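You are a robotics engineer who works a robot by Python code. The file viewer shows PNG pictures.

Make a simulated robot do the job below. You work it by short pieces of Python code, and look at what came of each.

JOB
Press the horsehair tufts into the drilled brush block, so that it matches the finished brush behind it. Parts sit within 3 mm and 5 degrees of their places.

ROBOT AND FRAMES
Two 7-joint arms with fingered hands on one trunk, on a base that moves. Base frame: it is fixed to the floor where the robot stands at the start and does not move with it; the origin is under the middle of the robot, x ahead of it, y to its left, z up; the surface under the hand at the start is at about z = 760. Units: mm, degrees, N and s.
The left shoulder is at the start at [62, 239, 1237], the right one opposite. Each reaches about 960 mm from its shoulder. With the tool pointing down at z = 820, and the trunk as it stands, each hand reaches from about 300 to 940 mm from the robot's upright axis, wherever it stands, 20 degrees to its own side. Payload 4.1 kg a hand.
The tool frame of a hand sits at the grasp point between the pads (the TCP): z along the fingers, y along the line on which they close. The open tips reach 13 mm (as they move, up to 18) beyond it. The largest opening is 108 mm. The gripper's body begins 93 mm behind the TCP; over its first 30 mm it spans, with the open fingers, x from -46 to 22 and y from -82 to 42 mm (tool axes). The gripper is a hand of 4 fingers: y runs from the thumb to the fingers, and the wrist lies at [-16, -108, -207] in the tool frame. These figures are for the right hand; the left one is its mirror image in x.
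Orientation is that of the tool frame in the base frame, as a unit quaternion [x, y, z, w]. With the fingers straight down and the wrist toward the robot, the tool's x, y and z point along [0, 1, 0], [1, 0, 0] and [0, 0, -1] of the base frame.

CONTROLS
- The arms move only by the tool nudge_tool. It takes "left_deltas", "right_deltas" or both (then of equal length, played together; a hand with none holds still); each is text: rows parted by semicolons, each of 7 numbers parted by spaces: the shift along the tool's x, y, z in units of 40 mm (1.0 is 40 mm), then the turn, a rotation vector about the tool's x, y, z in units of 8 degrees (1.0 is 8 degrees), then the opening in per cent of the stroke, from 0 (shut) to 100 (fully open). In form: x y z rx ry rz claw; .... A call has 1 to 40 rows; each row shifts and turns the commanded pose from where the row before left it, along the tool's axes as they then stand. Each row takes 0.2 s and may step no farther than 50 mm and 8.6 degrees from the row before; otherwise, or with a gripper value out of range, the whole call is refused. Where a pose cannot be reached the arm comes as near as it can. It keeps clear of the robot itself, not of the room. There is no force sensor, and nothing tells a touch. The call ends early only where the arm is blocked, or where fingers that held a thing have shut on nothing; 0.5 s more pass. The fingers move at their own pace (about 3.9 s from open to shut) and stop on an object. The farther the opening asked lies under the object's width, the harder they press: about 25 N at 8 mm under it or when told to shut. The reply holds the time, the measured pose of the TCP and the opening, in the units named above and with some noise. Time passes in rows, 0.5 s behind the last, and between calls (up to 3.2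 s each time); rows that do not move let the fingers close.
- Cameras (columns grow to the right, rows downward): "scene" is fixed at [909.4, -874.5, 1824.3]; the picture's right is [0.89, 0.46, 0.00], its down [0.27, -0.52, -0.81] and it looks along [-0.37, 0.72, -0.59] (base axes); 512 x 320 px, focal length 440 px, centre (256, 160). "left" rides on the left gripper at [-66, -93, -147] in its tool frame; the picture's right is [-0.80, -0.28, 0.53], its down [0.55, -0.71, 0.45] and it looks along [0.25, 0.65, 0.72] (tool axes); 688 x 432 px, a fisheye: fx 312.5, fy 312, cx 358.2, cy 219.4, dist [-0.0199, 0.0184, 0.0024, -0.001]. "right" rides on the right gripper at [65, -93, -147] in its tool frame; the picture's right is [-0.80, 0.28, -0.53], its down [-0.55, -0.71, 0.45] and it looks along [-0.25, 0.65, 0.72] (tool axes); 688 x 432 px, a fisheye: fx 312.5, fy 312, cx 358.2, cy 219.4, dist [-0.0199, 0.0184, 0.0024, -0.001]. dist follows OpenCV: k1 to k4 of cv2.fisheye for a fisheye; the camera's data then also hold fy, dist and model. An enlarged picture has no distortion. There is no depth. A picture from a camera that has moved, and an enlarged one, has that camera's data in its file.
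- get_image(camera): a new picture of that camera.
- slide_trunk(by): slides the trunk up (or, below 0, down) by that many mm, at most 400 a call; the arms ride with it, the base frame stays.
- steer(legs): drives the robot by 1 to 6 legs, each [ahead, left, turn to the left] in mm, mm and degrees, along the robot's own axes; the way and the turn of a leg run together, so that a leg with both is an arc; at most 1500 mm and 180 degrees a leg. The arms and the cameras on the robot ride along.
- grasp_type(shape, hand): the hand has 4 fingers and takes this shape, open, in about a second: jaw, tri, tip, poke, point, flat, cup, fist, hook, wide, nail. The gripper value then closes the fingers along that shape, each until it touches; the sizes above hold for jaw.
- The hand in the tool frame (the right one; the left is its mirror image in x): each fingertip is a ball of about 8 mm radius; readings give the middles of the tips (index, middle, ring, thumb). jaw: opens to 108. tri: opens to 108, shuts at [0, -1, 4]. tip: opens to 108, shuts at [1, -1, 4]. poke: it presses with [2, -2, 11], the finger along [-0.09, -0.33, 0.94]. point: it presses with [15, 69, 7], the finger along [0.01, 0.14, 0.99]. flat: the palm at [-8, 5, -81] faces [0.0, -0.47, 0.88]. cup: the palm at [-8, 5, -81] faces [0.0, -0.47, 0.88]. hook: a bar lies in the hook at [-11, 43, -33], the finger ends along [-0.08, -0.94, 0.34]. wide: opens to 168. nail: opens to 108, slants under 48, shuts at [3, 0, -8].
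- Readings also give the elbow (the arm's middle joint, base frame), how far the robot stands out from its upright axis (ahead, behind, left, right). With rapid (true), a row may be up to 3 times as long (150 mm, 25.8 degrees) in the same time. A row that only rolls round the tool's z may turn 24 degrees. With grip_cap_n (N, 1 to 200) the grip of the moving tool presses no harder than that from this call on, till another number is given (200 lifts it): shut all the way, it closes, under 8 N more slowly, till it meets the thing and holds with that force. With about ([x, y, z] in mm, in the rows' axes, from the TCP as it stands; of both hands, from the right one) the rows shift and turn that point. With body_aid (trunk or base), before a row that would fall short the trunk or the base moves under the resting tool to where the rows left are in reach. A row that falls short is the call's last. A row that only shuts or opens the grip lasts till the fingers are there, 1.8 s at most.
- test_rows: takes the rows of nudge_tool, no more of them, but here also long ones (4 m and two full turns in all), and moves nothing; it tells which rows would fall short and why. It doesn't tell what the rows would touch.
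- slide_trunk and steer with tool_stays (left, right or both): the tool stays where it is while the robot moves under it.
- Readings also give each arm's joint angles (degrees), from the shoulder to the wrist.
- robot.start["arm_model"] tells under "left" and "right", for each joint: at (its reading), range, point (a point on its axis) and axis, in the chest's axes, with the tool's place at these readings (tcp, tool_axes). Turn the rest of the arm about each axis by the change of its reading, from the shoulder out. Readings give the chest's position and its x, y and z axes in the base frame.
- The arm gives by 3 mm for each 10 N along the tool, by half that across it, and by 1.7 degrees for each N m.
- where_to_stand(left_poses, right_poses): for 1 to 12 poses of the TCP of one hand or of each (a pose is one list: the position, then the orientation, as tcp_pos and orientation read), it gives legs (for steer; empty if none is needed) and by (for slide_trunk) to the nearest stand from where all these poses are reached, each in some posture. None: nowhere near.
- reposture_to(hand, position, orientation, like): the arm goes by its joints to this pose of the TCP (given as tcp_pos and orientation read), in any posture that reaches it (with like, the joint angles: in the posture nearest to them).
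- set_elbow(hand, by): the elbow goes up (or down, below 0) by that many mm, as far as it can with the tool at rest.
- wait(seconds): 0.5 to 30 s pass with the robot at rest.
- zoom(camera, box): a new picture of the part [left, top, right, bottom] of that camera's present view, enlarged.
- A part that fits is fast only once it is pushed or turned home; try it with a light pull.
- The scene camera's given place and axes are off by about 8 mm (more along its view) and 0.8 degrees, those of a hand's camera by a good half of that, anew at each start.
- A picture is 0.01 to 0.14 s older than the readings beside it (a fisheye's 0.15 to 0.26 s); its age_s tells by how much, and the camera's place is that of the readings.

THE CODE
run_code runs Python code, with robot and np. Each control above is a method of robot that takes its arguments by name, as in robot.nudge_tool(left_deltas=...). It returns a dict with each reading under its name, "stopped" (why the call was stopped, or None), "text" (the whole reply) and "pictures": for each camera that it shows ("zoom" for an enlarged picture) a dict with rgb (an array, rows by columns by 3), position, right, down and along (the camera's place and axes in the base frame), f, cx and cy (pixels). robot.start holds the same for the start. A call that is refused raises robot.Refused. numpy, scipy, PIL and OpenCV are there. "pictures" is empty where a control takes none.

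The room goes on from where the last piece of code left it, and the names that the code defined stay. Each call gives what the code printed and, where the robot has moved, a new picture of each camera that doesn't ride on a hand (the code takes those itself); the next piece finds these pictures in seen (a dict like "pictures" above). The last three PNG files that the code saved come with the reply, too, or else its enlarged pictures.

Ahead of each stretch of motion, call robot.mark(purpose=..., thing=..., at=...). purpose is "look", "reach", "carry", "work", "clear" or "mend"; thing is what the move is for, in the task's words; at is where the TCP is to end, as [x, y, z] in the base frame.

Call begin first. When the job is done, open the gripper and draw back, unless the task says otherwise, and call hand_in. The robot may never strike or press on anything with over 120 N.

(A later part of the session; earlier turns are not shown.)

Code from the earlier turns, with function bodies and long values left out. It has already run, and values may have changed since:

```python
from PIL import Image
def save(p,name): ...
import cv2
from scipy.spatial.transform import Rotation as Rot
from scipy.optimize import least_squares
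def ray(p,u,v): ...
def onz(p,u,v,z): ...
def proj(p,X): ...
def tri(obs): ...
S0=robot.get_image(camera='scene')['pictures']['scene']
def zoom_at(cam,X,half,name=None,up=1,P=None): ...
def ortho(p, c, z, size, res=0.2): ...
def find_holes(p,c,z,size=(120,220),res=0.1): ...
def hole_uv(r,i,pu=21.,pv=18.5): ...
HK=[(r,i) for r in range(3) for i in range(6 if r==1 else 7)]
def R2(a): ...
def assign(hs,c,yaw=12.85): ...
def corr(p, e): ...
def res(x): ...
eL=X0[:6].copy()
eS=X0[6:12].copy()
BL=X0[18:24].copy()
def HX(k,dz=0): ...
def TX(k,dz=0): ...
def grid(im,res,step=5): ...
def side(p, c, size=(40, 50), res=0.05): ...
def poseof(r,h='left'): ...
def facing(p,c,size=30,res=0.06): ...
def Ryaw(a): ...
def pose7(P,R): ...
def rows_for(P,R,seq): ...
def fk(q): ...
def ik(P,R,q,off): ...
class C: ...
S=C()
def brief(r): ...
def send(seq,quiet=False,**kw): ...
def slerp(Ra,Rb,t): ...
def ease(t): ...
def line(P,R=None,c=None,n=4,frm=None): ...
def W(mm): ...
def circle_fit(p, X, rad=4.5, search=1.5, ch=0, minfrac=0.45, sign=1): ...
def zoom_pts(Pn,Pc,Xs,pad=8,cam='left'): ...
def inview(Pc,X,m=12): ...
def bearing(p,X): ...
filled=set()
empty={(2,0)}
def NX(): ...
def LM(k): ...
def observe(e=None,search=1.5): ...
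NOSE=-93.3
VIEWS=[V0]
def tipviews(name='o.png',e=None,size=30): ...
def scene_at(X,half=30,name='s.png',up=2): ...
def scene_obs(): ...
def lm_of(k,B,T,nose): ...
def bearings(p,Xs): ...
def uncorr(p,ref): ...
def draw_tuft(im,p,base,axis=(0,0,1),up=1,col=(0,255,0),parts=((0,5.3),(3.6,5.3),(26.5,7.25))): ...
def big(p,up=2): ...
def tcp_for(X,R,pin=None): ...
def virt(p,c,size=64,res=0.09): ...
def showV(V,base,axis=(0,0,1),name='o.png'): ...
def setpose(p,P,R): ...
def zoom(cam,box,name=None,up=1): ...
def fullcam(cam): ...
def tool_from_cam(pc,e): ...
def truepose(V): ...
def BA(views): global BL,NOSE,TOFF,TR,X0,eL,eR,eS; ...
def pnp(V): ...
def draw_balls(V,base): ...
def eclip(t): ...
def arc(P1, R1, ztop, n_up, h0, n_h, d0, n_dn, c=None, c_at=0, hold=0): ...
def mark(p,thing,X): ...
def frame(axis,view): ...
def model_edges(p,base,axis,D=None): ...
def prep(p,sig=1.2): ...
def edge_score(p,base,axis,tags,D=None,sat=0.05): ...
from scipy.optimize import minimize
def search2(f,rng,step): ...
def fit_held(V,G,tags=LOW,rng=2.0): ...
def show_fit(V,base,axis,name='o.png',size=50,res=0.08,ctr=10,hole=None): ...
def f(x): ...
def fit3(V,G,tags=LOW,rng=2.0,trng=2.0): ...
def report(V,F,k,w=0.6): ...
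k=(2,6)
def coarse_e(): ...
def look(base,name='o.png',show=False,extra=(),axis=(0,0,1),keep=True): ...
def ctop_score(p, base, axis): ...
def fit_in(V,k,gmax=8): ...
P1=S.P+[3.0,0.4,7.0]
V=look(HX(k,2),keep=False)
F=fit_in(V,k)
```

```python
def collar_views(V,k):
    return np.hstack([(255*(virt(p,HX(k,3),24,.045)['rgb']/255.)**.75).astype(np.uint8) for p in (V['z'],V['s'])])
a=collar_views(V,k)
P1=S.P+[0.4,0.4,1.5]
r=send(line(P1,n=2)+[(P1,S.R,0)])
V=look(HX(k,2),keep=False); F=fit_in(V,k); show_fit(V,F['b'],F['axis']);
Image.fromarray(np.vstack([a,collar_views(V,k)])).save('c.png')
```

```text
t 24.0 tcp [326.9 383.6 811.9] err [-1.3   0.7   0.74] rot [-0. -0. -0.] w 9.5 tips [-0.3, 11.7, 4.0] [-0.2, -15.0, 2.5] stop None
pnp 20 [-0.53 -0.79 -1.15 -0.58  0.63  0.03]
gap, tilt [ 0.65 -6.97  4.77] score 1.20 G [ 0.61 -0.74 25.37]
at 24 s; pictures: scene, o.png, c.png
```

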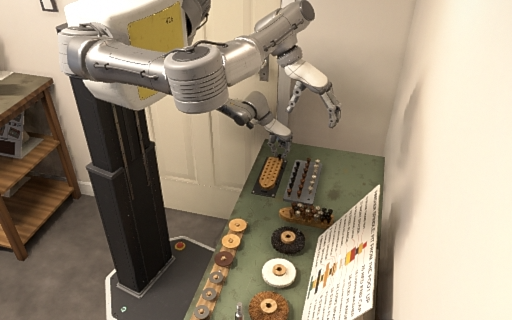

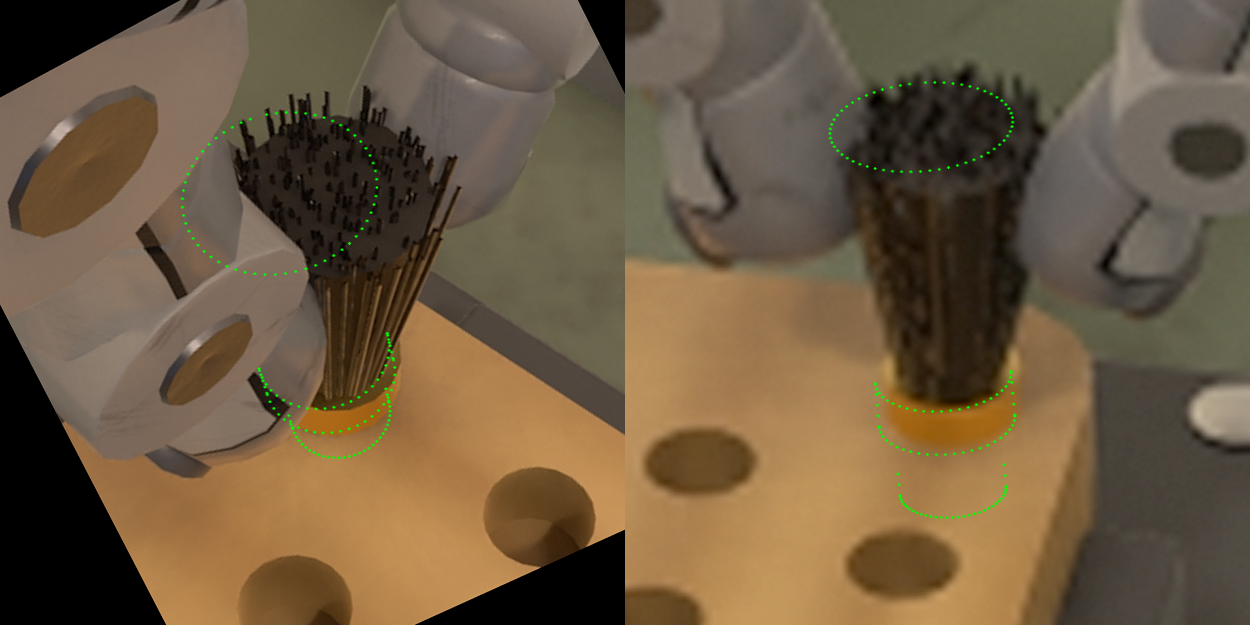

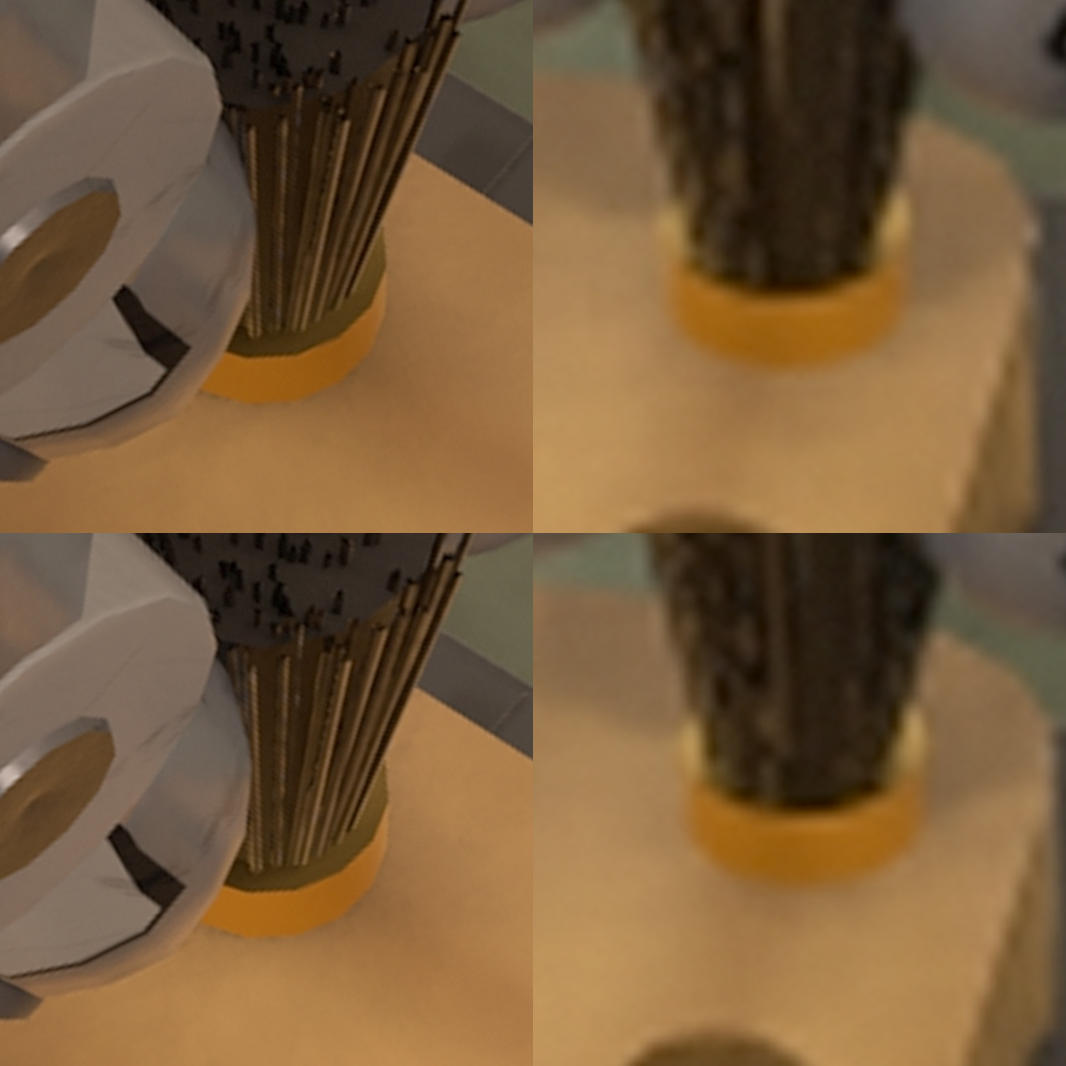

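```python
filled.add((2,6))
BD=np.zeros(6)
def blk(xy,dz=0,bd=None):
    bd=BD if bd is None else bd
    return BL[:3]+bd[:3]+Rot.from_rotvec(np.radians(bd[3:])).apply(np.r_[R2(BL[3])@xy,dz])
def HX(k,dz=0,bd=None): return blk(hole_uv(*k,BL[4],BL[5]),dz,bd)
def LM(k,bd=None): return HX(k[1],0,bd) if k[0]=='h' else TX(k[1]) if k[0]=='t' else blk(np.array([0,NOSE]),0,bd)
def scene_block(search=1.5):
    obs={}; grp=[('h',k) for k in HK if k not in filled]+[('n',0)]
    pz=scene_at(np.mean([LM(k) for k in grp],0),36,None)
    for k in grp:
        f=circle_fit(pz,LM(k),4.42,search=search,minfrac=.6)
        if f: obs[k]=(bearing(pz,f[0]),f[0]-LM(k),f[1],f[2])
    return obs
def pnp(V,lift=False):
    global BD
    Sc=corr(S0,eS); so=V.get('so',{}); b0=BD*np.array([1,1,0,0,0,1])
    sg=np.array([.4,.4,1,1,1,.2]) if lift else np.array([.4,.4,.02,.01,.02,.2])
    def f(x):
        d=x[:6];bd=x[6:]; r=[d[:3]/1.5,d[3:]/.15,(bd-b0)/sg]
        if V['obs']:
            b,n=bearings(corr(V['cam'],eL+d),[LM(k,bd) for k in V['obs']])
            w=np.array([[.08 if k[0]=='t' else .04] for k in V['obs']])
            r.append(((b-np.array([o[0] for o in V['obs'].values()]))*n/w).ravel())
        if so:
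            b,n=bearings(Sc,[LM(k,bd) for k in so]); r.append(((b-np.array([o[0] for o in so.values()]))*n/0.09).ravel())
        return np.concatenate(r)
    s=least_squares(f,np.r_[np.zeros(6),b0],loss='soft_l1',f_scale=3); V['e']=eL+s.x[:6]; BD=s.x[6:].copy(); V['BD']=BD.copy()
    P,R=truepose(V); V['tP'],V['tR']=P,R; V['cost']=s.cost
    return np.r_[P-V['cP'],Rot.from_matrix(R@V['cR'].T).as_rotvec(degrees=True)]
def look(base,extra=(),keep=True,lift=False):
    global BD
    BD=BD*np.array([1,1,0,0,0,1])
    V=observe(coarse_e(),1.5); V['so']=scene_block(3 if lift else 1.5); d=pnp(V,lift)
    print('pnp',len(V['obs']),len(V['so']),'cost %.0f'%V['cost'],d,'block',BD)
    if keep: VIEWS.append(V)
    base=np.array(base,float); Pc=corr(V['cam'],V['e'])
    pts=[base+np.array([a,b,h]) for a in(-14,14) for b in(-14,14) for h in(-12,32)]+list(extra)
    V['z']=corr(zoom_pts(V['cam'],Pc,pts,2),V['e'])
    V['s']=scene_at(base+[0,0,14],18,None)
    return V
TK=[(r_,i) for r_ in range(3) for i in range(7)]
def clearance(P,R,w,G,skip=()):
    obs=np.array([HX(k) for k in filled if ('h',k) not in skip]+[TX(k) for k in TK if k not in empty and ('t',k) not in skip]+[[0,0,0]])
    h=w/2
    balls=[((0,h+7.4,3.8),7.6),((0,h+12,8),4.5),((0,h+17,-11),10),((0,-h-8.5,3),8.5),((0,-h-13,8),4.5),((0,-h-16,-14),11.5)]
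    if G is not None: balls+=[((G[0],G[1],G[2]+5),5),((G[0],G[1],G[2]-2),5.8),((G[0],G[1],G[2]-11),6),((G[0],G[1],G[2]-20),7)]
    C_=P+np.array([b[0] for b in balls])@R.T; rad=np.array([b[1] for b in balls])
    dr=np.linalg.norm(C_[:,None,:2]-obs[None,:,:2],axis=2)-5.6; dz=C_[:,None,2]-obs[None,:,2]-30
    d=np.hypot(np.maximum(dr,0),np.maximum(dz,0))+np.minimum(np.maximum(dr,dz),0)-rad[:,None]
    q=(C_[:,:2]-BL[:2])@R2(BL[3]); over=(np.abs(q[:,0])<38)&(q[:,1]>-115)&(q[:,1]<84)
    return min(d.min(),np.where(over,C_[:,2]-rad-BL[2],99).min())
def plan(P1,R1,G,w0,w1,rise,drop,margin=4.5,c=None):
    # lowest smooth arc that leaves and arrives along the vertical and clears the standing tufts
    P0,R0=S.P,S.R; dist=np.linalg.norm((P1-P0)[:2]); ang=np.degrees(Rot.from_matrix(R0.T@R1).magnitude())
    n_h=int(np.ceil(max(2.5+dist/38,ang/5.2,4))); best=None
    c0=min(margin,clearance(P0,R0,w0,G)-.3); c1=min(margin,clearance(P1,R1,w1,G)-.3)
    for ztop in np.arange(max(P0[2]+rise,P1[2]+drop)+3,885,4):
        n_up=int(np.ceil(1.6+(ztop-P0[2])/20)); n_dn=int(np.ceil(1.6+(ztop-P1[2])/20))
        for h0 in (1,1.5,2,2.5,3,4):
            for tail in (0.5,1,1.5,2,2.5,3):
                N=h0+n_h+tail; d0=N-n_dn
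                if N!=int(N) or d0<n_up-1: continue
                cost=N+(ztop-830)/14
                if best and cost>=best[0]: continue
                seq=arc(P1,R1,ztop,n_up,h0,n_h,d0,n_dn); pts=[(P0,R0)]+[s[:2] for s in seq]; ok=True
                for (Pa,Ra),(Pb,Rb) in zip(pts[:-1],pts[1:]):
                    if np.linalg.norm(Pb-Pa)>49: ok=False;break
                    for t in (.12,.25,.5,.75,.88,1):
                        P=Pa+(Pb-Pa)*t; R=Ra+(Rb-Ra)*t; l0=np.linalg.norm((P-P0)[:2]); l1=np.linalg.norm((P-P1)[:2])
                        if (.15<l0<15 and P[2]<P0[2]+rise) or (.3<l1<15 and P[2]<P1[2]+drop): ok=False;break
                        need=min(margin,c0+.3*max(0,l0-.5),c1+.3*max(0,l1-.5))
                        if clearance(P,R,w0 if l0<5 else w1,G)<need: ok=False;break
                    if not ok: break
                if ok: best=(cost,(ztop,n_up,h0,n_h,d0,n_dn))
    assert best,'no path'
    print('arc',np.round(best[1],1),'end clearances %.1f %.1f'%(c0+.3,c1+.3))
    return arc(P1,R1,*best[1],c=c,c_at=np.ceil(best[1][2])+1,hold=1)
# job list: hole, yaw, tray slot, colour, off-centre grip
JOBS=[((2,6),0,(0,6),'black',0),((1,5),-25,(0,5),'black',0),((0,6),25,(0,4),'black',0),((2,5),25,(0,3),'black',0),((0,5),-25,(0,2),'black',0),
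((1,4),2.5,(2,6),'white',1),((2,4),25,(2,5),'white',0),((0,4),-25,(2,4),'white',0),
((1,3),2.5,(1,6),'brown',1),((2,3),25,(1,5),'brown',0),((0,3),-25,(1,4),'brown',0),
((1,2),2.5,(2,3),'white',1),((2,2),25,(1,3),'brown',0),((0,2),-25,(1,2),'brown',0),
((1,1),2.5,(1,1),'brown',1),((2,1),25,(2,2),'white',0),((0,1),-25,(2,1),'white',0),
((1,0),2.5,(0,1),'black',1),((2,0),25,(1,0),'brown',0),((0,0),-25,(0,0),'brown',0)]
BIAS_T=np.array([-0.4,0,0.4]); BIAS_B=np.array([-1.1,-0.4,0.8])
def pick_pose(j):
    k,a,t,col,hard=JOBS[j]; R=Ryaw(BL[3]+a); G=np.array([-0.5+2.2*hard,-0.7,29.3 if hard else 28.0])
    return TX(t)-R@G-BIAS_T,R,G
j=1
P1,R1,G=pick_pose(j)
mark('clear','black horsehair tuft',S.P+[0,0,-2.4])
Pd=S.P+[-0.3,0,-2.4]
r=send(line(Pd,n=2)+[(Pd,S.R,W(16))],grip_cap_n=12)
seq=plan(P1,R1,None,16,22,15,15,c=W(22))
print(robot.test_rows(left_deltas=rows_for(S.P,S.R,seq))['text'])
mark('reach','black horsehair tuft',P1)
r=send(seq); print(r['left_joint angles'],r['left_elbow'],r['chest position'])
V=look(TX(JOBS[j][2])); P,R=truepose(V); print('tuft in tool',(TX(JOBS[j][2])-P)@R,G); draw_balls(V,TX(JOBS[j][2]))
scene_at(HX((1,3),10),36,'s.png');
```

```text
t 25.9 tcp [327.9 383.1 809.4] err [0.   0.2  0.64] rot [-0. -0. -0.] w 17.5 tips [-1.5, 15.3, 3.5] [0.5, -17.0, 2.8] stop None
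arc [834.8   3.    2.    5.    5.    4. ] end clearances 1.2 2.8
every row is in reach
left fingertips at the last pose, as now bent (base frame): [[419.0, 386.0, 796.0], [404.0, 399.0, 856.0], [403.0, 417.0, 862.0], [388.0, 393.0, 797.0]]
t 28.2 tcp [405.4 390.5 798.6] err [ 1.5   0.83 -1.18] rot [-0.11 -0.23 -0.21] w 22.2 tips [-0.6, 18.3, 3.8] [0.9, -19.4, 2.7] stop None
[-19.4, 35.6, -15.9, 109.1, 21.9, -42.3, 9.1] [-31.7, 453.9, 1090.2] [4.1, 0.9, 1394.5]
pnp 20 20 cost 9 [-0.38 -0.91  0.59  0.13 -0.13 -0.16] block [ 0.3   0.31  0.01 -0.   -0.    0.29]
tuft in tool [ 0.31 -0.96 28.19] [-0.5 -0.7 28. ]
at 28 s; pictures: scene, o.png, s.png
```

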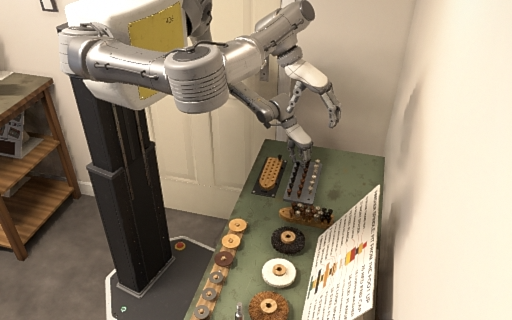

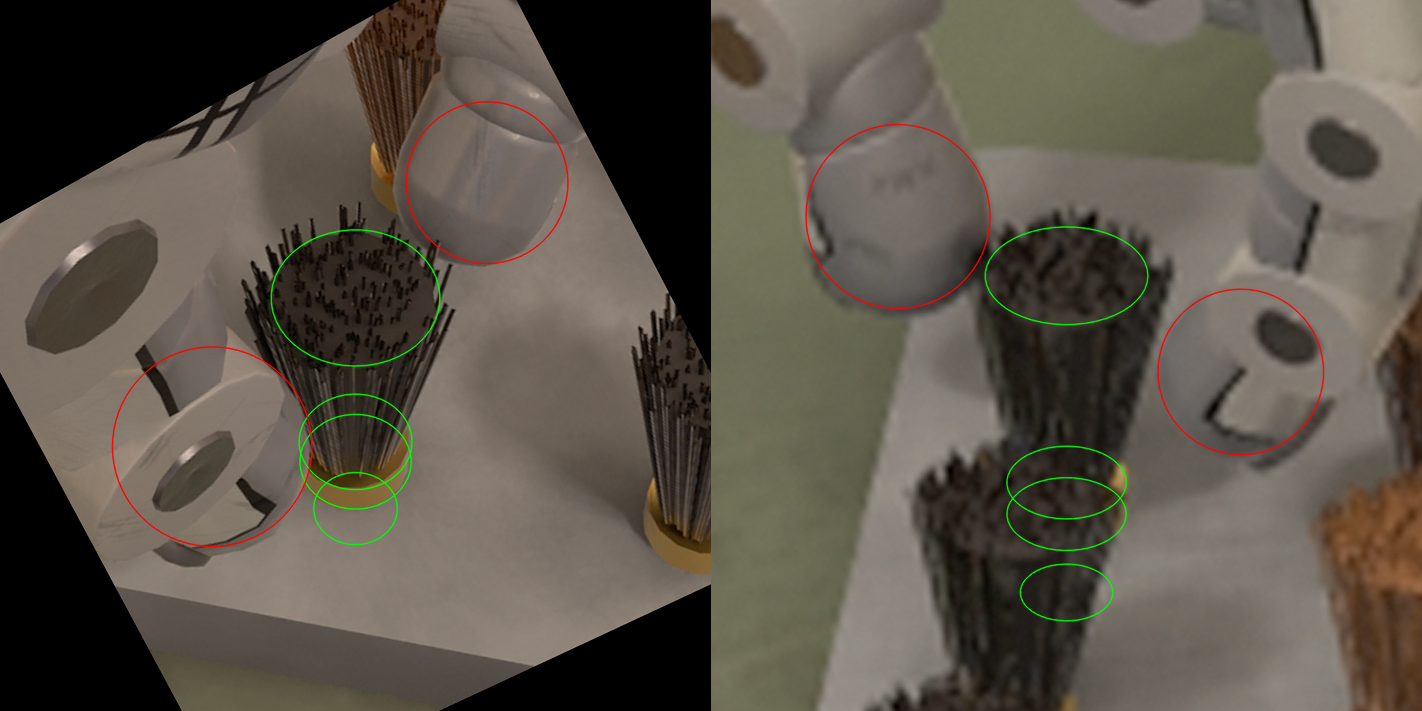

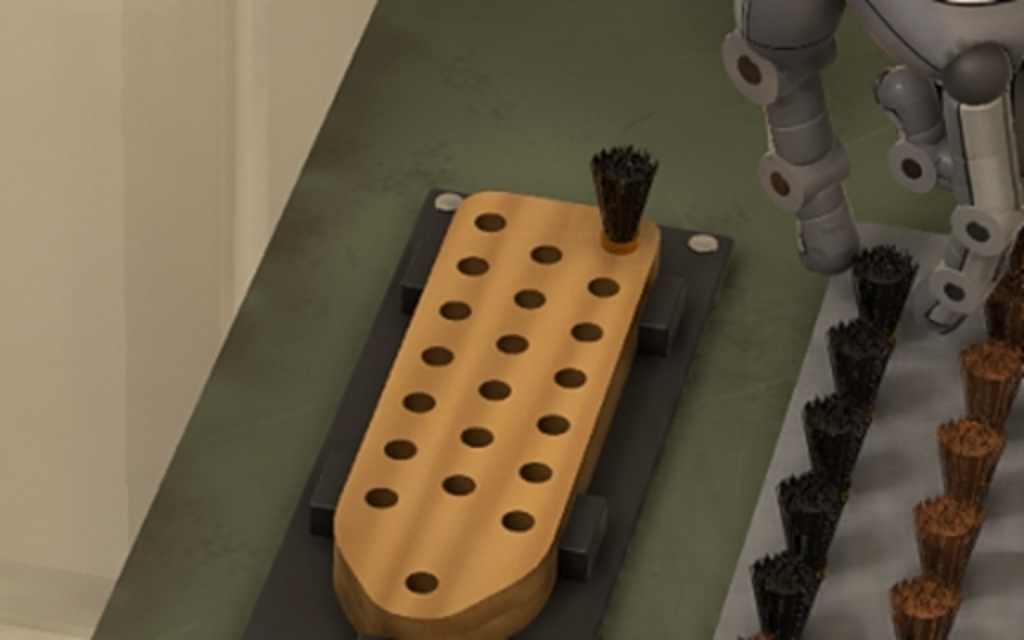

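```python
HOV=12.5; REC={}
def carry(j,Vp,cap=14):
    global V,F,G
    k,a,t,col,hard=JOBS[j]; P,R=truepose(Vp); G=(TX(t)-P)@R; REC[j]={'pickbias':P-Vp['cP'],'G0':G.copy()}
    r=send([(S.P,S.R,0)],grip_cap_n=cap)
    assert 7<r['left_width']<13.5,'odd width'
    G=np.array([G[0]-0.4,-0.8,G[2]-0.3]); empty.add(t)
    P1=HX(k,HOV)-S.R@G-(REC[j]['pickbias']+np.array([-.7,-.3,.5]))
    mark('carry',col+' horsehair tuft',P1)
    r=send(plan(P1,S.R,G,10.5,10.5,14,6))
    V=look(HX(k,HOV),extra=[HX(k,-10)]); F=fit3(V,G,rng=2.5); report(V,F,k); G=F['G']; REC[j].update(hovbias=V['tP']-V['cP'],G1=G.copy(),tilt=np.degrees(F['axis'][:2]))
    return show_fit(V,F['b'],F['axis'])
carry(1,V); print(S.r['left_joint angles'],S.r['left_elbow'],S.r['chest position'])
```

```text
t 29.5 tcp [405.5 390.7 798.9] err [ 1.6   1.03 -0.88] rot [-0.11 -0.23 -0.14] w 13.4 tips [-1.3, 12.9, 3.8] [0.5, -13.4, 2.9] stop None
arc [860.3   5.    2.    5.    5.    4. ] end clearances 4.6 1.4
t 32.0 tcp [313.6 370.1 822.9] err [ 0.41  1.11 -0.43] rot [-0.11 -0.23 -0.14] w 13.5 tips [-1.3, 12.9, 3.8] [0.5, -13.4, 2.9] stop None
pnp 21 20 cost 8 [-0.74 -0.31  0.32  0.07 -0.04 -0.12] block [ 0.3   0.32  0.    0.   -0.    0.31]
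scores 0.36 0.29 0.58 t -1.3 G [-0.28 -0.7  27.23] tilt [-1.79 -4.49] plug off, collar gap [ 0.66  1.27 12.42]
[-33.2, 34.6, -14.7, 120.7, 16.0, -41.3, 10.2] [-118.4, 436.8, 1122.7] [4.0, 2.2, 1394.7]
at 32 s; pictures: scene, o.png
```

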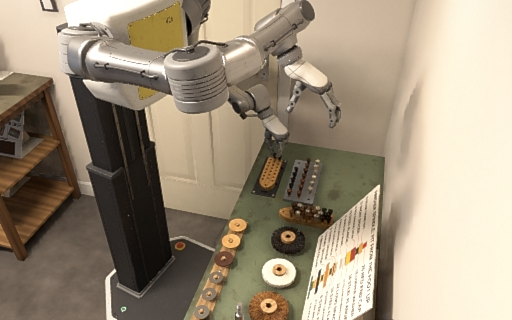

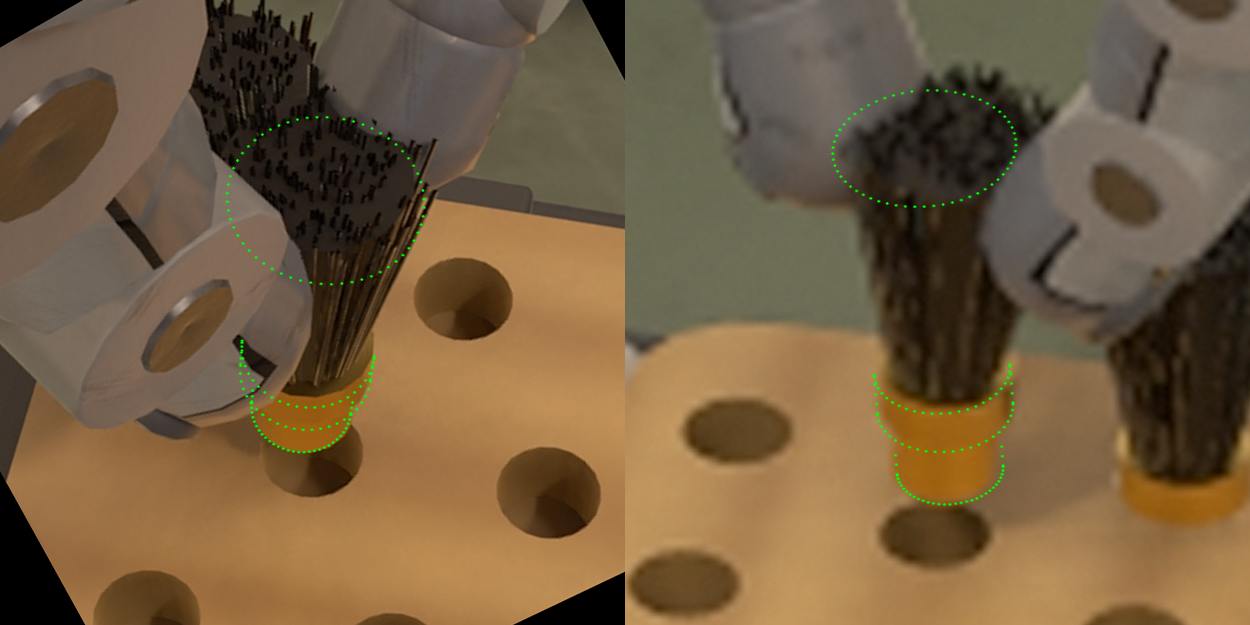

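```python
def toolpatch(V,c,half,res=0.08):
    P,R=truepose(V); n=int(round(half/res)); a=np.arange(-n,n+1)*res
    X=np.stack(np.broadcast_arrays(c[0]+a[None,:],c[1]+a[:,None],c[2]),-1)
    uv=(proj(V['z'],P+X@R.T)-.5).astype(np.float32)
    g=np.log(cv2.remap(V['z']['rgb'].astype(np.float32).mean(2),uv[...,0],uv[...,1],cv2.INTER_CUBIC).clip(0)+8)
    g=cv2.GaussianBlur(g,(0,0),1)-cv2.GaussianBlur(g,(0,0),7)
    return (g/np.sqrt(cv2.GaussianBlur(g*g,(0,0),10)+1e-3)).astype(np.float32)
def track_top(Vp,G0,V,dz=0):
    c=G0-[0,0,27]; a=toolpatch(Vp,c+[0,.5,0],3.8); b=toolpatch(V,c+[0,.5,dz],7.8)
    m=cv2.matchTemplate(b,a,cv2.TM_CCOEFF_NORMED); i,j=np.unravel_index(m.argmax(),m.shape)
    return c+np.array([(j-m.shape[1]//2)*.08,(i-m.shape[0]//2)*.08,dz]),float(m.max())
def fit4(V,Vp,G0,k):
    P,R=truepose(V); tt,q=track_top(Vp,G0,V); top=P+R@tt; p=V['z']
    dt=top-p['position']; dt/=np.linalg.norm(dt)
    def pose(x):
        tp=top+dt*x[2]; b=P+R@np.r_[G0[:2]+x[:2],G0[2]]+db*x[2]*dt[2]/db[2]; ax=(tp-b)/np.linalg.norm(tp-b); return tp-ax*27,ax
    db=P+R@G0-p['position']; db/=np.linalg.norm(db)
    def sc(p,b,a): return edge_score(p,b,a,('plug','plugside'))+.6*ctop_score(p,b,a)+.6*edge_score(p,b,a,('ctop','cside'))
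    d,s1=search2(lambda d:sc(p,*pose(np.r_[d,0])),3.2,.16)
    f=lambda x:-(sc(p,*pose(x))+.8*sc(V['s'],*pose(x)))+0.02*((x[2]+.3)/.6)**2
    x0=np.r_[d,min(np.arange(-2,2.1,.2),key=lambda t:f(np.r_[d,t]))]
    s=minimize(f,x0,method='Nelder-Mead',options=dict(initial_simplex=np.vstack([x0,x0+np.eye(3)*.12]))); b,a=pose(s.x)
    F=dict(b=b,axis=a,G=(b-P)@R,off=b-a*7-HX(k)+[0,0,7],q=q,s1=float(sc(p,b,a)),ss=float(sc(V['s'],b,a)),t=s.x[2])
    print('match %.2f scores %.2f %.2f t %.1f'%(q,F['s1'],F['ss'],F['t']),'top',tt,'G',F['G'],'tilt',np.degrees(a[:2]),'plug off, gap',F['off'])
    return F
Vp=VIEWS[-2]
F=fit4(V,Vp,REC[1]['G0'],(1,5)); show_fit(V,F['b'],F['axis']);
```

```text
match 0.58 scores 1.19 1.36 t -1.5 top [-0.41  1.44  1.19] G [-0.25 -0.47 26.94] tilt [ 2.12 -2.01] plug off, gap [ 0.41  0.95 12.69]
at 32 s; pictures: o.png
```

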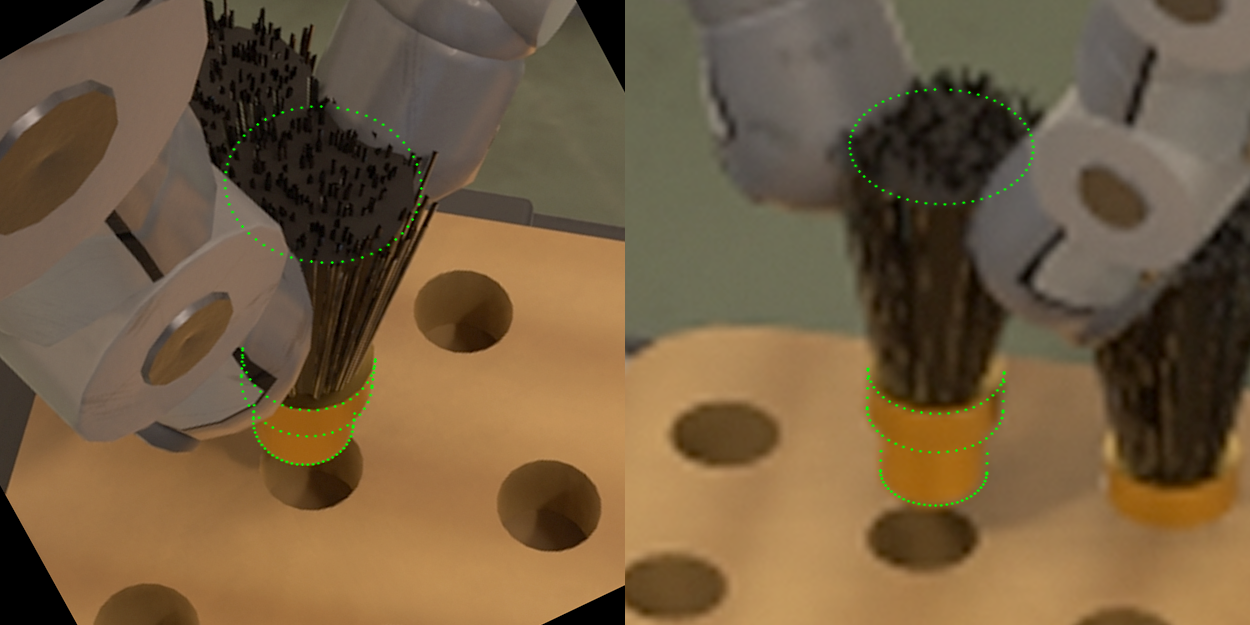

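```python
def press_rows(j,F,deep=-6.0,lat=None,lean=(0,0)):
    k=JOBS[j][0]; P,R=truepose(V)
    tip=F['b']-F['axis']*7; tip_t=(tip-P)@R; bias=tip-(S.P+S.R@tip_t)
    want=np.r_[np.radians(lean),1.]; want/=np.linalg.norm(want)
    w=np.cross(F['axis'],want); R1=Rot.from_rotvec(w).as_matrix()@S.R
    if lat is None:
        d=R1[:,1]+np.array([1,-.15,0]); d[2]=0; lat=2.8*d/np.linalg.norm(d)
    lat=np.r_[lat[:2],0]
    at=lambda g,f: HX(k,g-7)-R1@tip_t-bias-lat*f-[0,0,.3]
    REC[j].update(seat=at(0,0),R1=R1,lat=lat)
    return [((S.P+at(10,0))/2,slerp(S.R,R1,.5),0),(at(10,0),R1,0),(at(7.5,0),R1,0),(at(4.5,0),R1,0),(at(1,.7),R1,0),(at(-2.3,.85),R1,0),(at((deep*2-2.3)/3,.95),R1,0),(at(deep,1),R1,0)]
def fit_in2(V,j,gmax=7):
    k=JOBS[j][0]; H=HX(k,-2); P,R=truepose(V); up=HX(k,1)-HX(k,0)
    tt,q=track_top(REC[j]['Vp'],REC[j]['G0'],V,-1.0); bt=P+R@tt-V['z']['position']; bt/=np.linalg.norm(bt)
    def pose(x):
        ax=up+np.r_[np.radians(x[1:]),0];ax/=np.linalg.norm(ax); return H+ax*(x[0]+2),ax
    def fc(b,a): return ctop_score(V['z'],b,a)+ctop_score(V['s'],b,a)+.5*edge_score(V['z'],b,a,('ctop','cside'))+.5*edge_score(V['s'],b,a,('ctop','cside'))
    def xof(g):
        c=V['z']['position']; X=c+bt*((H[2]+g+29-c[2])/bt[2]); a=(X-H)/np.linalg.norm(X-H)-up; return np.r_[g,np.degrees(a[:2])] if q>.35 else np.r_[g,0,0]
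    s,g=max((fc(*pose(xof(g))),g) for g in np.arange(-1,gmax,.05)); x=xof(g); b,a=pose(x)
    print('gap, tilt',x,'score %.2f match %.2f'%(s,q),'G',(b-P)@R)
    return dict(b=b,axis=a,gap=g,tilt=x[1:],G=(b-P)@R)
REC[1]['Vp']=Vp
j=1;k=JOBS[j][0]
seq=press_rows(j,F); mark('work','black horsehair tuft',REC[j]['seat'])
r=send(seq+[seq[-1]],grip_cap_n=20); filled.add(k)
V=look(HX(k),keep=False); F=fit_in2(V,j); show_fit(V,F['b'],F['axis']); print('deflection',V['tP']-V['cP']-REC[j]['hovbias'],REC[j]['lat'])
```

```text
t 34.3 tcp [310.4 369.8 808.8] err [1.64 0.09 4.47] rot [ 0.21 -0.38 -0.29] w 12.7 tips [-2.5, 12.5, 4.5] [-0.6, -12.0, 1.3] stop None
pnp 19 19 cost 14 [ 0.78 -0.65  5.53  0.35 -0.14 -0.13] block [-0.08  0.22 -0.   -0.   -0.    0.53]
gap, tilt [-0.2  0.   0. ] score 1.50 match 0.24 G [-0.55  0.27 26.09]
deflection [ 1.52 -0.34  5.21] [ 2.76 -0.49  0.  ]
at 34 s; pictures: scene, o.png
```

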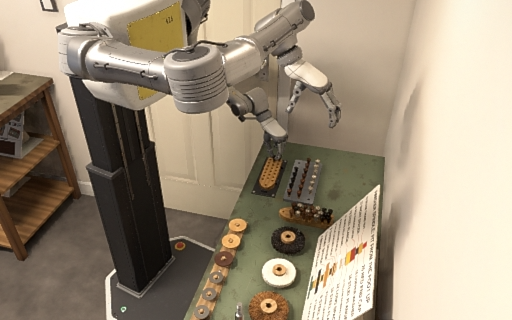

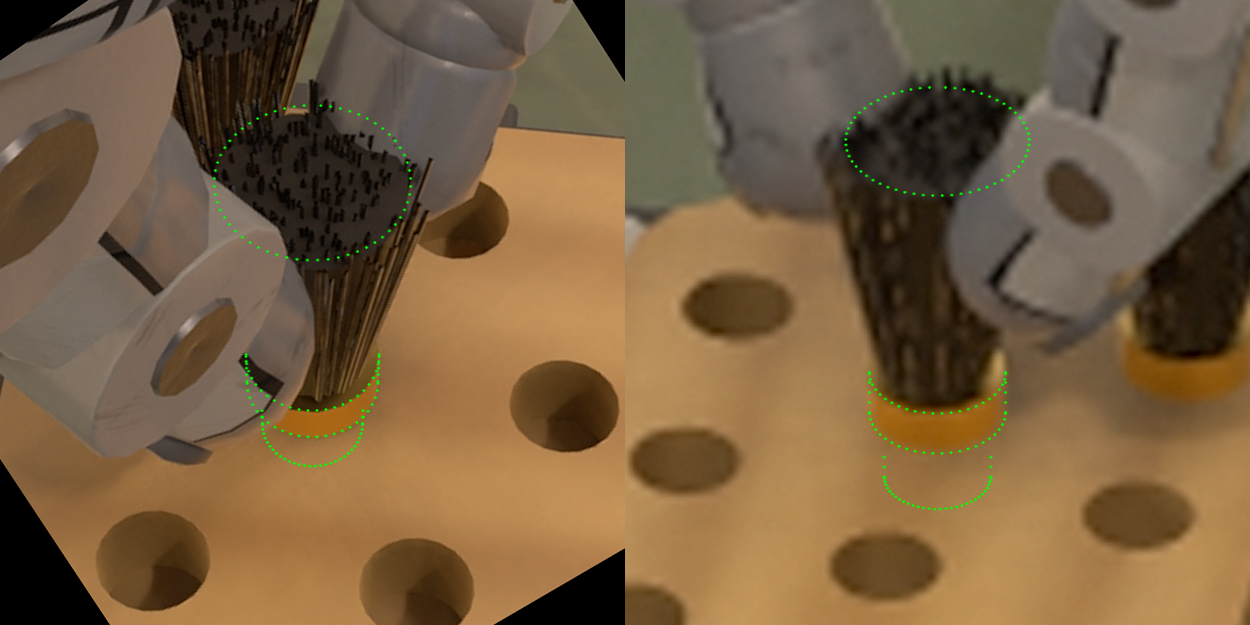

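```python
def pull_rows(j,frm=None,dz=1.8):
    P1=REC[j]['seat']+[0,0,dz]; s=line(P1,n=3,frm=frm); return s+[s[-1]]
def check_pull(j):
    global V,F
    k=JOBS[j][0]; V=look(HX(k),keep=False,lift=True); F=fit_in2(V,j); F['lift']=HX(k)[2]-BL[2]
    print('block lifted at the hole by %.2f'%F['lift'],'bias change',V['tP']-V['cP']-REC[j]['hovbias']); REC[j].update(gap=F['gap'],lift=F['lift'])
    return show_fit(V,F['b'],F['axis'],name='p.png',res=.1)
r=send(pull_rows(1),grip_cap_n=5); check_pull(1);
```

```text
t 35.6 tcp [311.1 369.6 811.9] err [-0.42  0.38 -0.23] rot [ 0.08 -0.04 -0.14] w 12.4 tips [-0.6, 13.5, 3.2] [0.5, -14.5, 2.6] stop None
pnp 20 18 cost 7 [-1.33 -0.48  0.3   0.21  0.04 -0.16] block [ 0.02  0.24  0.58  0.19 -0.1   0.59]
gap, tilt [0.15 0.   0.  ] score 1.41 match 0.27 G [-0.25 -0.39 27.55]
block lifted at the hole by 0.72 bias change [-0.59 -0.17 -0.02]
at 36 s; pictures: scene, p.png
```

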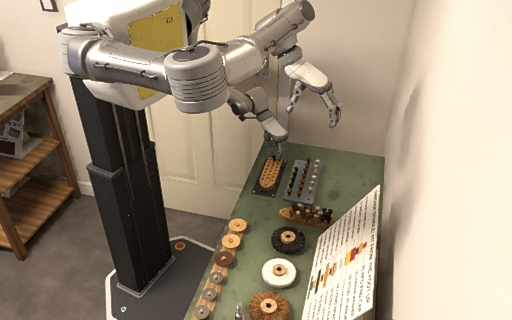

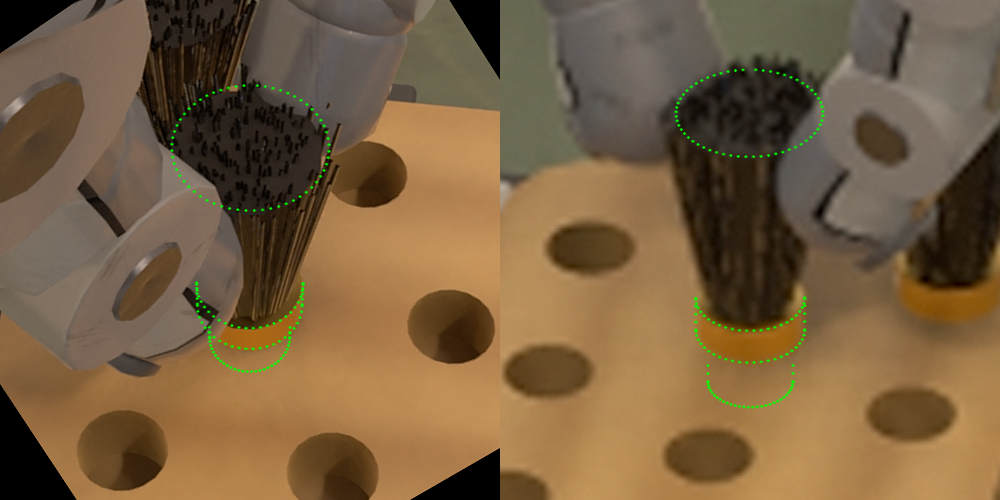

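```python
def track_top(Vp,G0,V,dz=0):
    c=G0-[0,0,27]; a0=toolpatch(Vp,c,6); b=toolpatch(V,c+[0,0,dz],7.8); n=a0.shape[0]//2; best=(-1,)
    for ang in range(-21,22,3):
        a=cv2.warpAffine(a0,cv2.getRotationMatrix2D((n,n),ang,1),a0.shape)[n-47:n+48,n-47:n+48]
        m=cv2.matchTemplate(b,np.ascontiguousarray(a),cv2.TM_CCOEFF_NORMED); i,j=np.unravel_index(m.argmax(),m.shape)
        if m.max()>best[0]: best=(float(m.max()),c+np.array([(j-m.shape[1]//2)*.08,(i-m.shape[0]//2)*.08,dz]),ang)
    return best[1],best[0]
def tipdist(r): return np.linalg.norm(np.array(r['left_fingertips'][0])-r['left_fingertips'][3])
def checked(seq):
    t=robot.test_rows(left_deltas=rows_for(S.P,S.R,seq))['text']
    assert t.startswith('every row'),t
    return seq
def pick_pose(j):
    k,a,t,col,hard=JOBS[j]; R=Ryaw(BL[3]+a); G=np.array([-0.1+2.2*hard,-0.4,29.8 if hard else 28.3])
    same=[i for i in REC if 'pickbias' in REC[i] and JOBS[i][1]==a]
    b=REC[same[-1]]['pickbias'] if same else np.array([-.4,-.3,.5])
    return TX(t)-R@G-b,R,G
def release(j,w=15):
    Pd=S.P-[0,0,max(0.3,REC[j].get('lift',0))]
    mark('clear',JOBS[j][3]+' horsehair tuft',Pd)
    r=send([(Pd,S.R,W(w)),(Pd,S.R,W(w))],grip_cap_n=14)
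    assert tipdist(r)>28.5,'not open yet'
def reach(j):
    global V
    P1,R1,G=pick_pose(j); t=JOBS[j][2]
    seq=checked(plan(P1,R1,None,15,21,14,14,c=W(21)))
    mark('reach',JOBS[j][3]+' horsehair tuft',P1)
    r=send(seq); print(r['left_joint angles'],r['left_elbow'],r['chest position'])
    V=look(TX(t)); P,R=truepose(V); g=(TX(t)-P)@R; print('tuft in tool',g,'wanted',G); draw_balls(V,TX(t))
    return g-G
PARTS=((0,5.46),(4,5.46),(27,7.3))
release(1); reach(2)
```

```text
t 36.4 tcp [311.6 369.4 811.9] err [0.08 0.18 0.49] rot [ 0.24 -0.06 -0.13] w 15.1 tips [-0.5, 14.6, 4.4] [0.4, -14.8, 3.3] stop None
arc [836.4   3.    2.   10.   10.    4. ] end clearances 1.4 3.5
t 39.6 tcp [411.2 356.5 800.3] err [ 0.04 -0.44  0.32] rot [-0.1   0.05 -0.08] w 20.8 tips [0.2, 18.1, 4.7] [1.3, -19.2, 2.6] stop None
[-17.3, 13.5, -15.3, 105.7, -22.6, -64.2, 59.8] [-19.4, 319.7, 1030.4] [4.5, 0.3, 1395.4]
pnp 4 18 cost 7 [-0.39 -0.5   1.04 -0.04  0.    0.03] block [ 0.08  0.52  0.   -0.   -0.    0.47]
tuft in tool [ 0.08 -0.26 28.84] wanted [-0.1 -0.4 28.3]
at 40 s; pictures: scene, o.png
```

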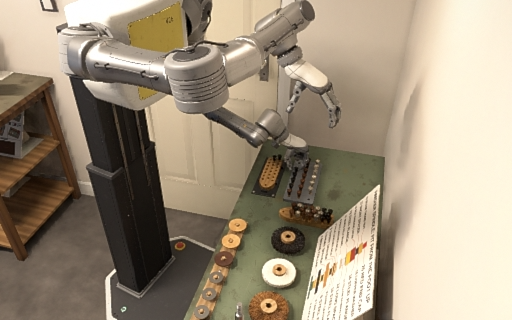

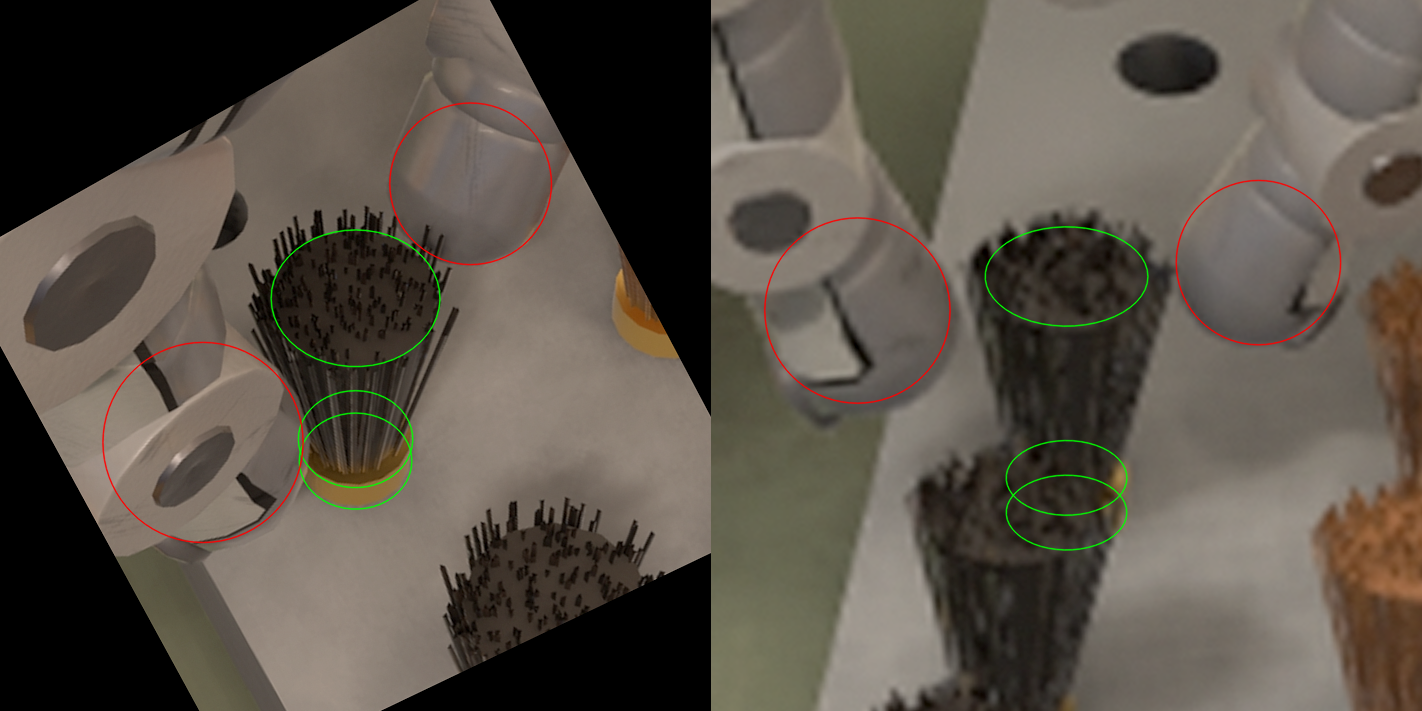

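```python
def carry(j,Vp,cap=14):
    global V,F,G
    k,a,t,col,hard=JOBS[j]; P,R=truepose(Vp); G=(TX(t)-P)@R; REC[j]={'pickbias':P-Vp['cP'],'G0':G.copy(),'Vp':Vp}
    G=np.array([G[0]-0.55,-0.6,G[2]-0.8]); empty.add(t)
    same=[i for i in REC if 'hovbias' in REC[i] and JOBS[i][1]==a]
    b=REC[same[-1]]['hovbias'] if same else REC[j]['pickbias']+np.array([-.5,0,.1])
    P1=HX(k,HOV)-S.R@G-b
    seq=checked([(p_,r_,0) for p_,r_,_ in plan(P1,S.R,G,10.5,10.5,14,6)])
    r=send([(S.P,S.R,0)],grip_cap_n=cap)
    assert 22<tipdist(r)<28.5,'odd width'
    mark('carry',col+' horsehair tuft',P1)
    r=send(seq); print(r['left_joint angles'],r['left_elbow'],r['chest position'])
    V=look(HX(k,HOV),extra=[HX(k,-10)]); F=fit4(V,Vp,REC[j]['G0'],k); G=F['G']; REC[j].update(hovbias=V['tP']-V['cP'],G1=G.copy(),tilt=np.degrees(F['axis'][:2]))
    return show_fit(V,F['b'],F['axis'],name='h.png')
carry(2,V);
```

```text
arc [864.4   5.    2.    6.    6.    4. ] end clearances 4.8 1.4
t 40.9 tcp [410.6 357.5 799.4] err [-0.56  0.56 -0.58] rot [-0.1   0.05 -0.08] w 13.2 tips [-1.1, 12.8, 4.2] [-0.2, -13.0, 3.0] stop None
t 43.6 tcp [291.3 374.4 824.1] err [-0.25 -0.66  0.68] rot [-0.1   0.05 -0.08] w 13.1 tips [-1.1, 12.8, 4.2] [0.8, -13.1, 2.4] stop None
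[-35.2, 15.3, -14.3, 118.7, -24.1, -58.8, 59.0] [-138.5, 314.6, 1078.3] [2.5, 0.2, 1395.7]
pnp 23 18 cost 21 [-0.27 -0.87  0.94 -0.2   0.13 -0.03] block [ 0.13  0.46  0.02 -0.   -0.01  0.4 ]
match 0.87 scores 1.19 1.26 t -1.4 top [-0.16  0.62  1.84] G [-0.32 -0.77 27.68] tilt [1.75 0.58] plug off, gap [ 0.   -0.5  12.64]
at 44 s; pictures: scene, h.png
```

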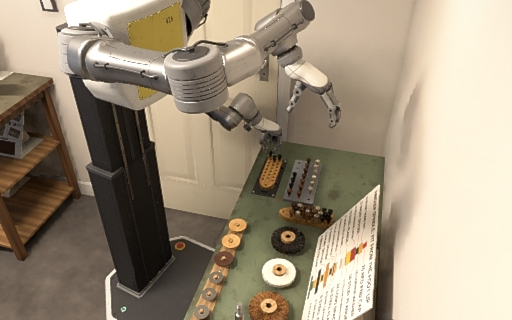

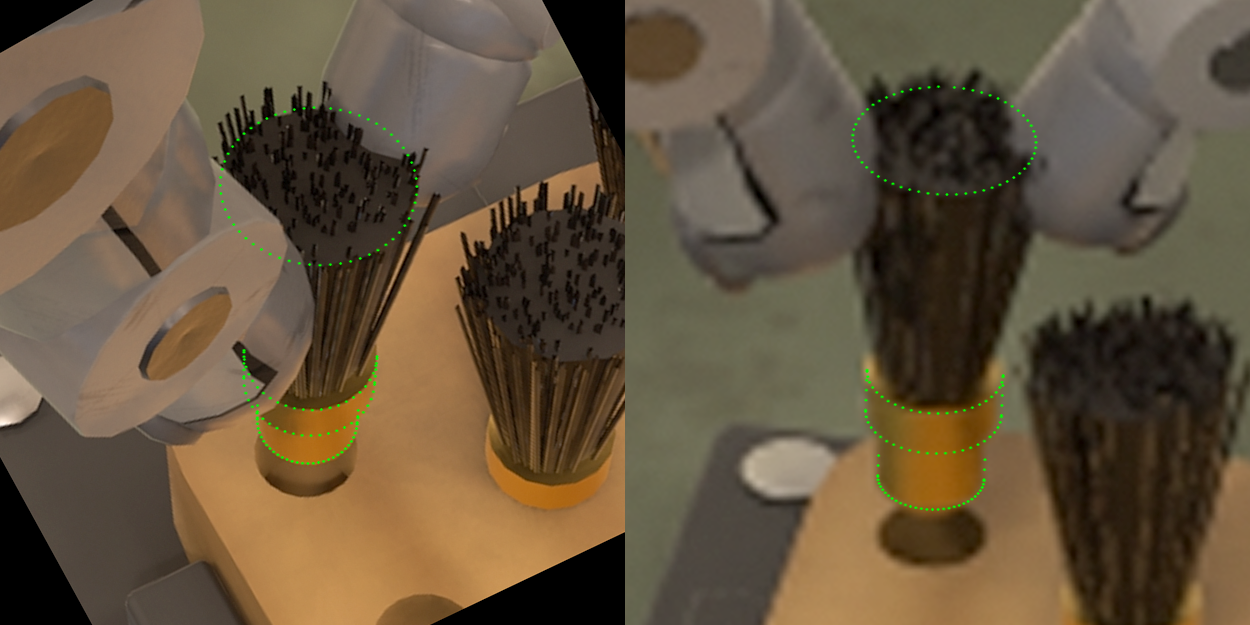

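```python
def press(j,latmag=2.3,lean=(0,0)):
    global V,F
    k=JOBS[j][0]
    assert F['s1']>.8 and np.linalg.norm(F['off'][:2])<3.5 and np.degrees(np.linalg.norm(F['axis'][:2]))<7,'check the fit'
    d=S.R[:,1]+np.array([1,-.15,0]); d[2]=0
    seq=press_rows(j,F,lat=latmag*d/np.linalg.norm(d),lean=lean); mark('work',JOBS[j][3]+' horsehair tuft',REC[j]['seat'])
    r=send(seq,grip_cap_n=20); filled.add(k)
    V=look(HX(k),keep=False); F=fit_in2(V,j); print('deflection',V['tP']-V['cP']-REC[j]['hovbias'],REC[j]['lat'])
    return show_fit(V,F['b'],F['axis'],name='p.png',res=.1)
def pull(j):
    assert F['gap']<.45,'not seated'
    r=send(pull_rows(j)[:-1],grip_cap_n=5); return check_pull(j)
a=press(2); b=pull(2); Image.fromarray(np.vstack([a,b])).save('p.png')
```

```text
t 45.7 tcp [290.7 374.4 809.9] err [ 2.44 -0.23  5.41] rot [ 0.22 -0.29 -0.23] w 12.5 tips [-1.1, 12.8, 4.2] [-0.8, -11.8, 2.4] stop None
pnp 22 18 cost 22 [ 1.01 -0.89  6.09  0.16 -0.1  -0.16] block [ 0.02  0.43  0.02 -0.   -0.    0.43]
gap, tilt [ 0.3  -1.38 -0.83] score 1.49 match 0.87 G [-0.44 -0.   26.26]
deflection [ 1.28 -0.02  5.15] [2.22 0.59 0.  ]
t 46.8 tcp [290.2 375.3 812.3] err [-0.29  0.08  0.01] rot [-0.04 -0.03 -0.23] w 11.4 tips [-1.0, 13.1, 4.0] [0.7, -14.7, 3.2] stop None
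pnp 22 18 cost 57 [-0.58 -1.14  0.27  0.06 -0.   -0.35] block [-0.45  0.23  0.28 -0.03 -0.01  0.27]
gap, tilt [ 0.4  -1.08 -0.87] score 1.43 match 0.88 G [-0.19 -1.   27.87]
block lifted at the hole by 0.25 bias change [-0.31 -0.27 -0.67]
at 47 s; pictures: scene, p.png
```

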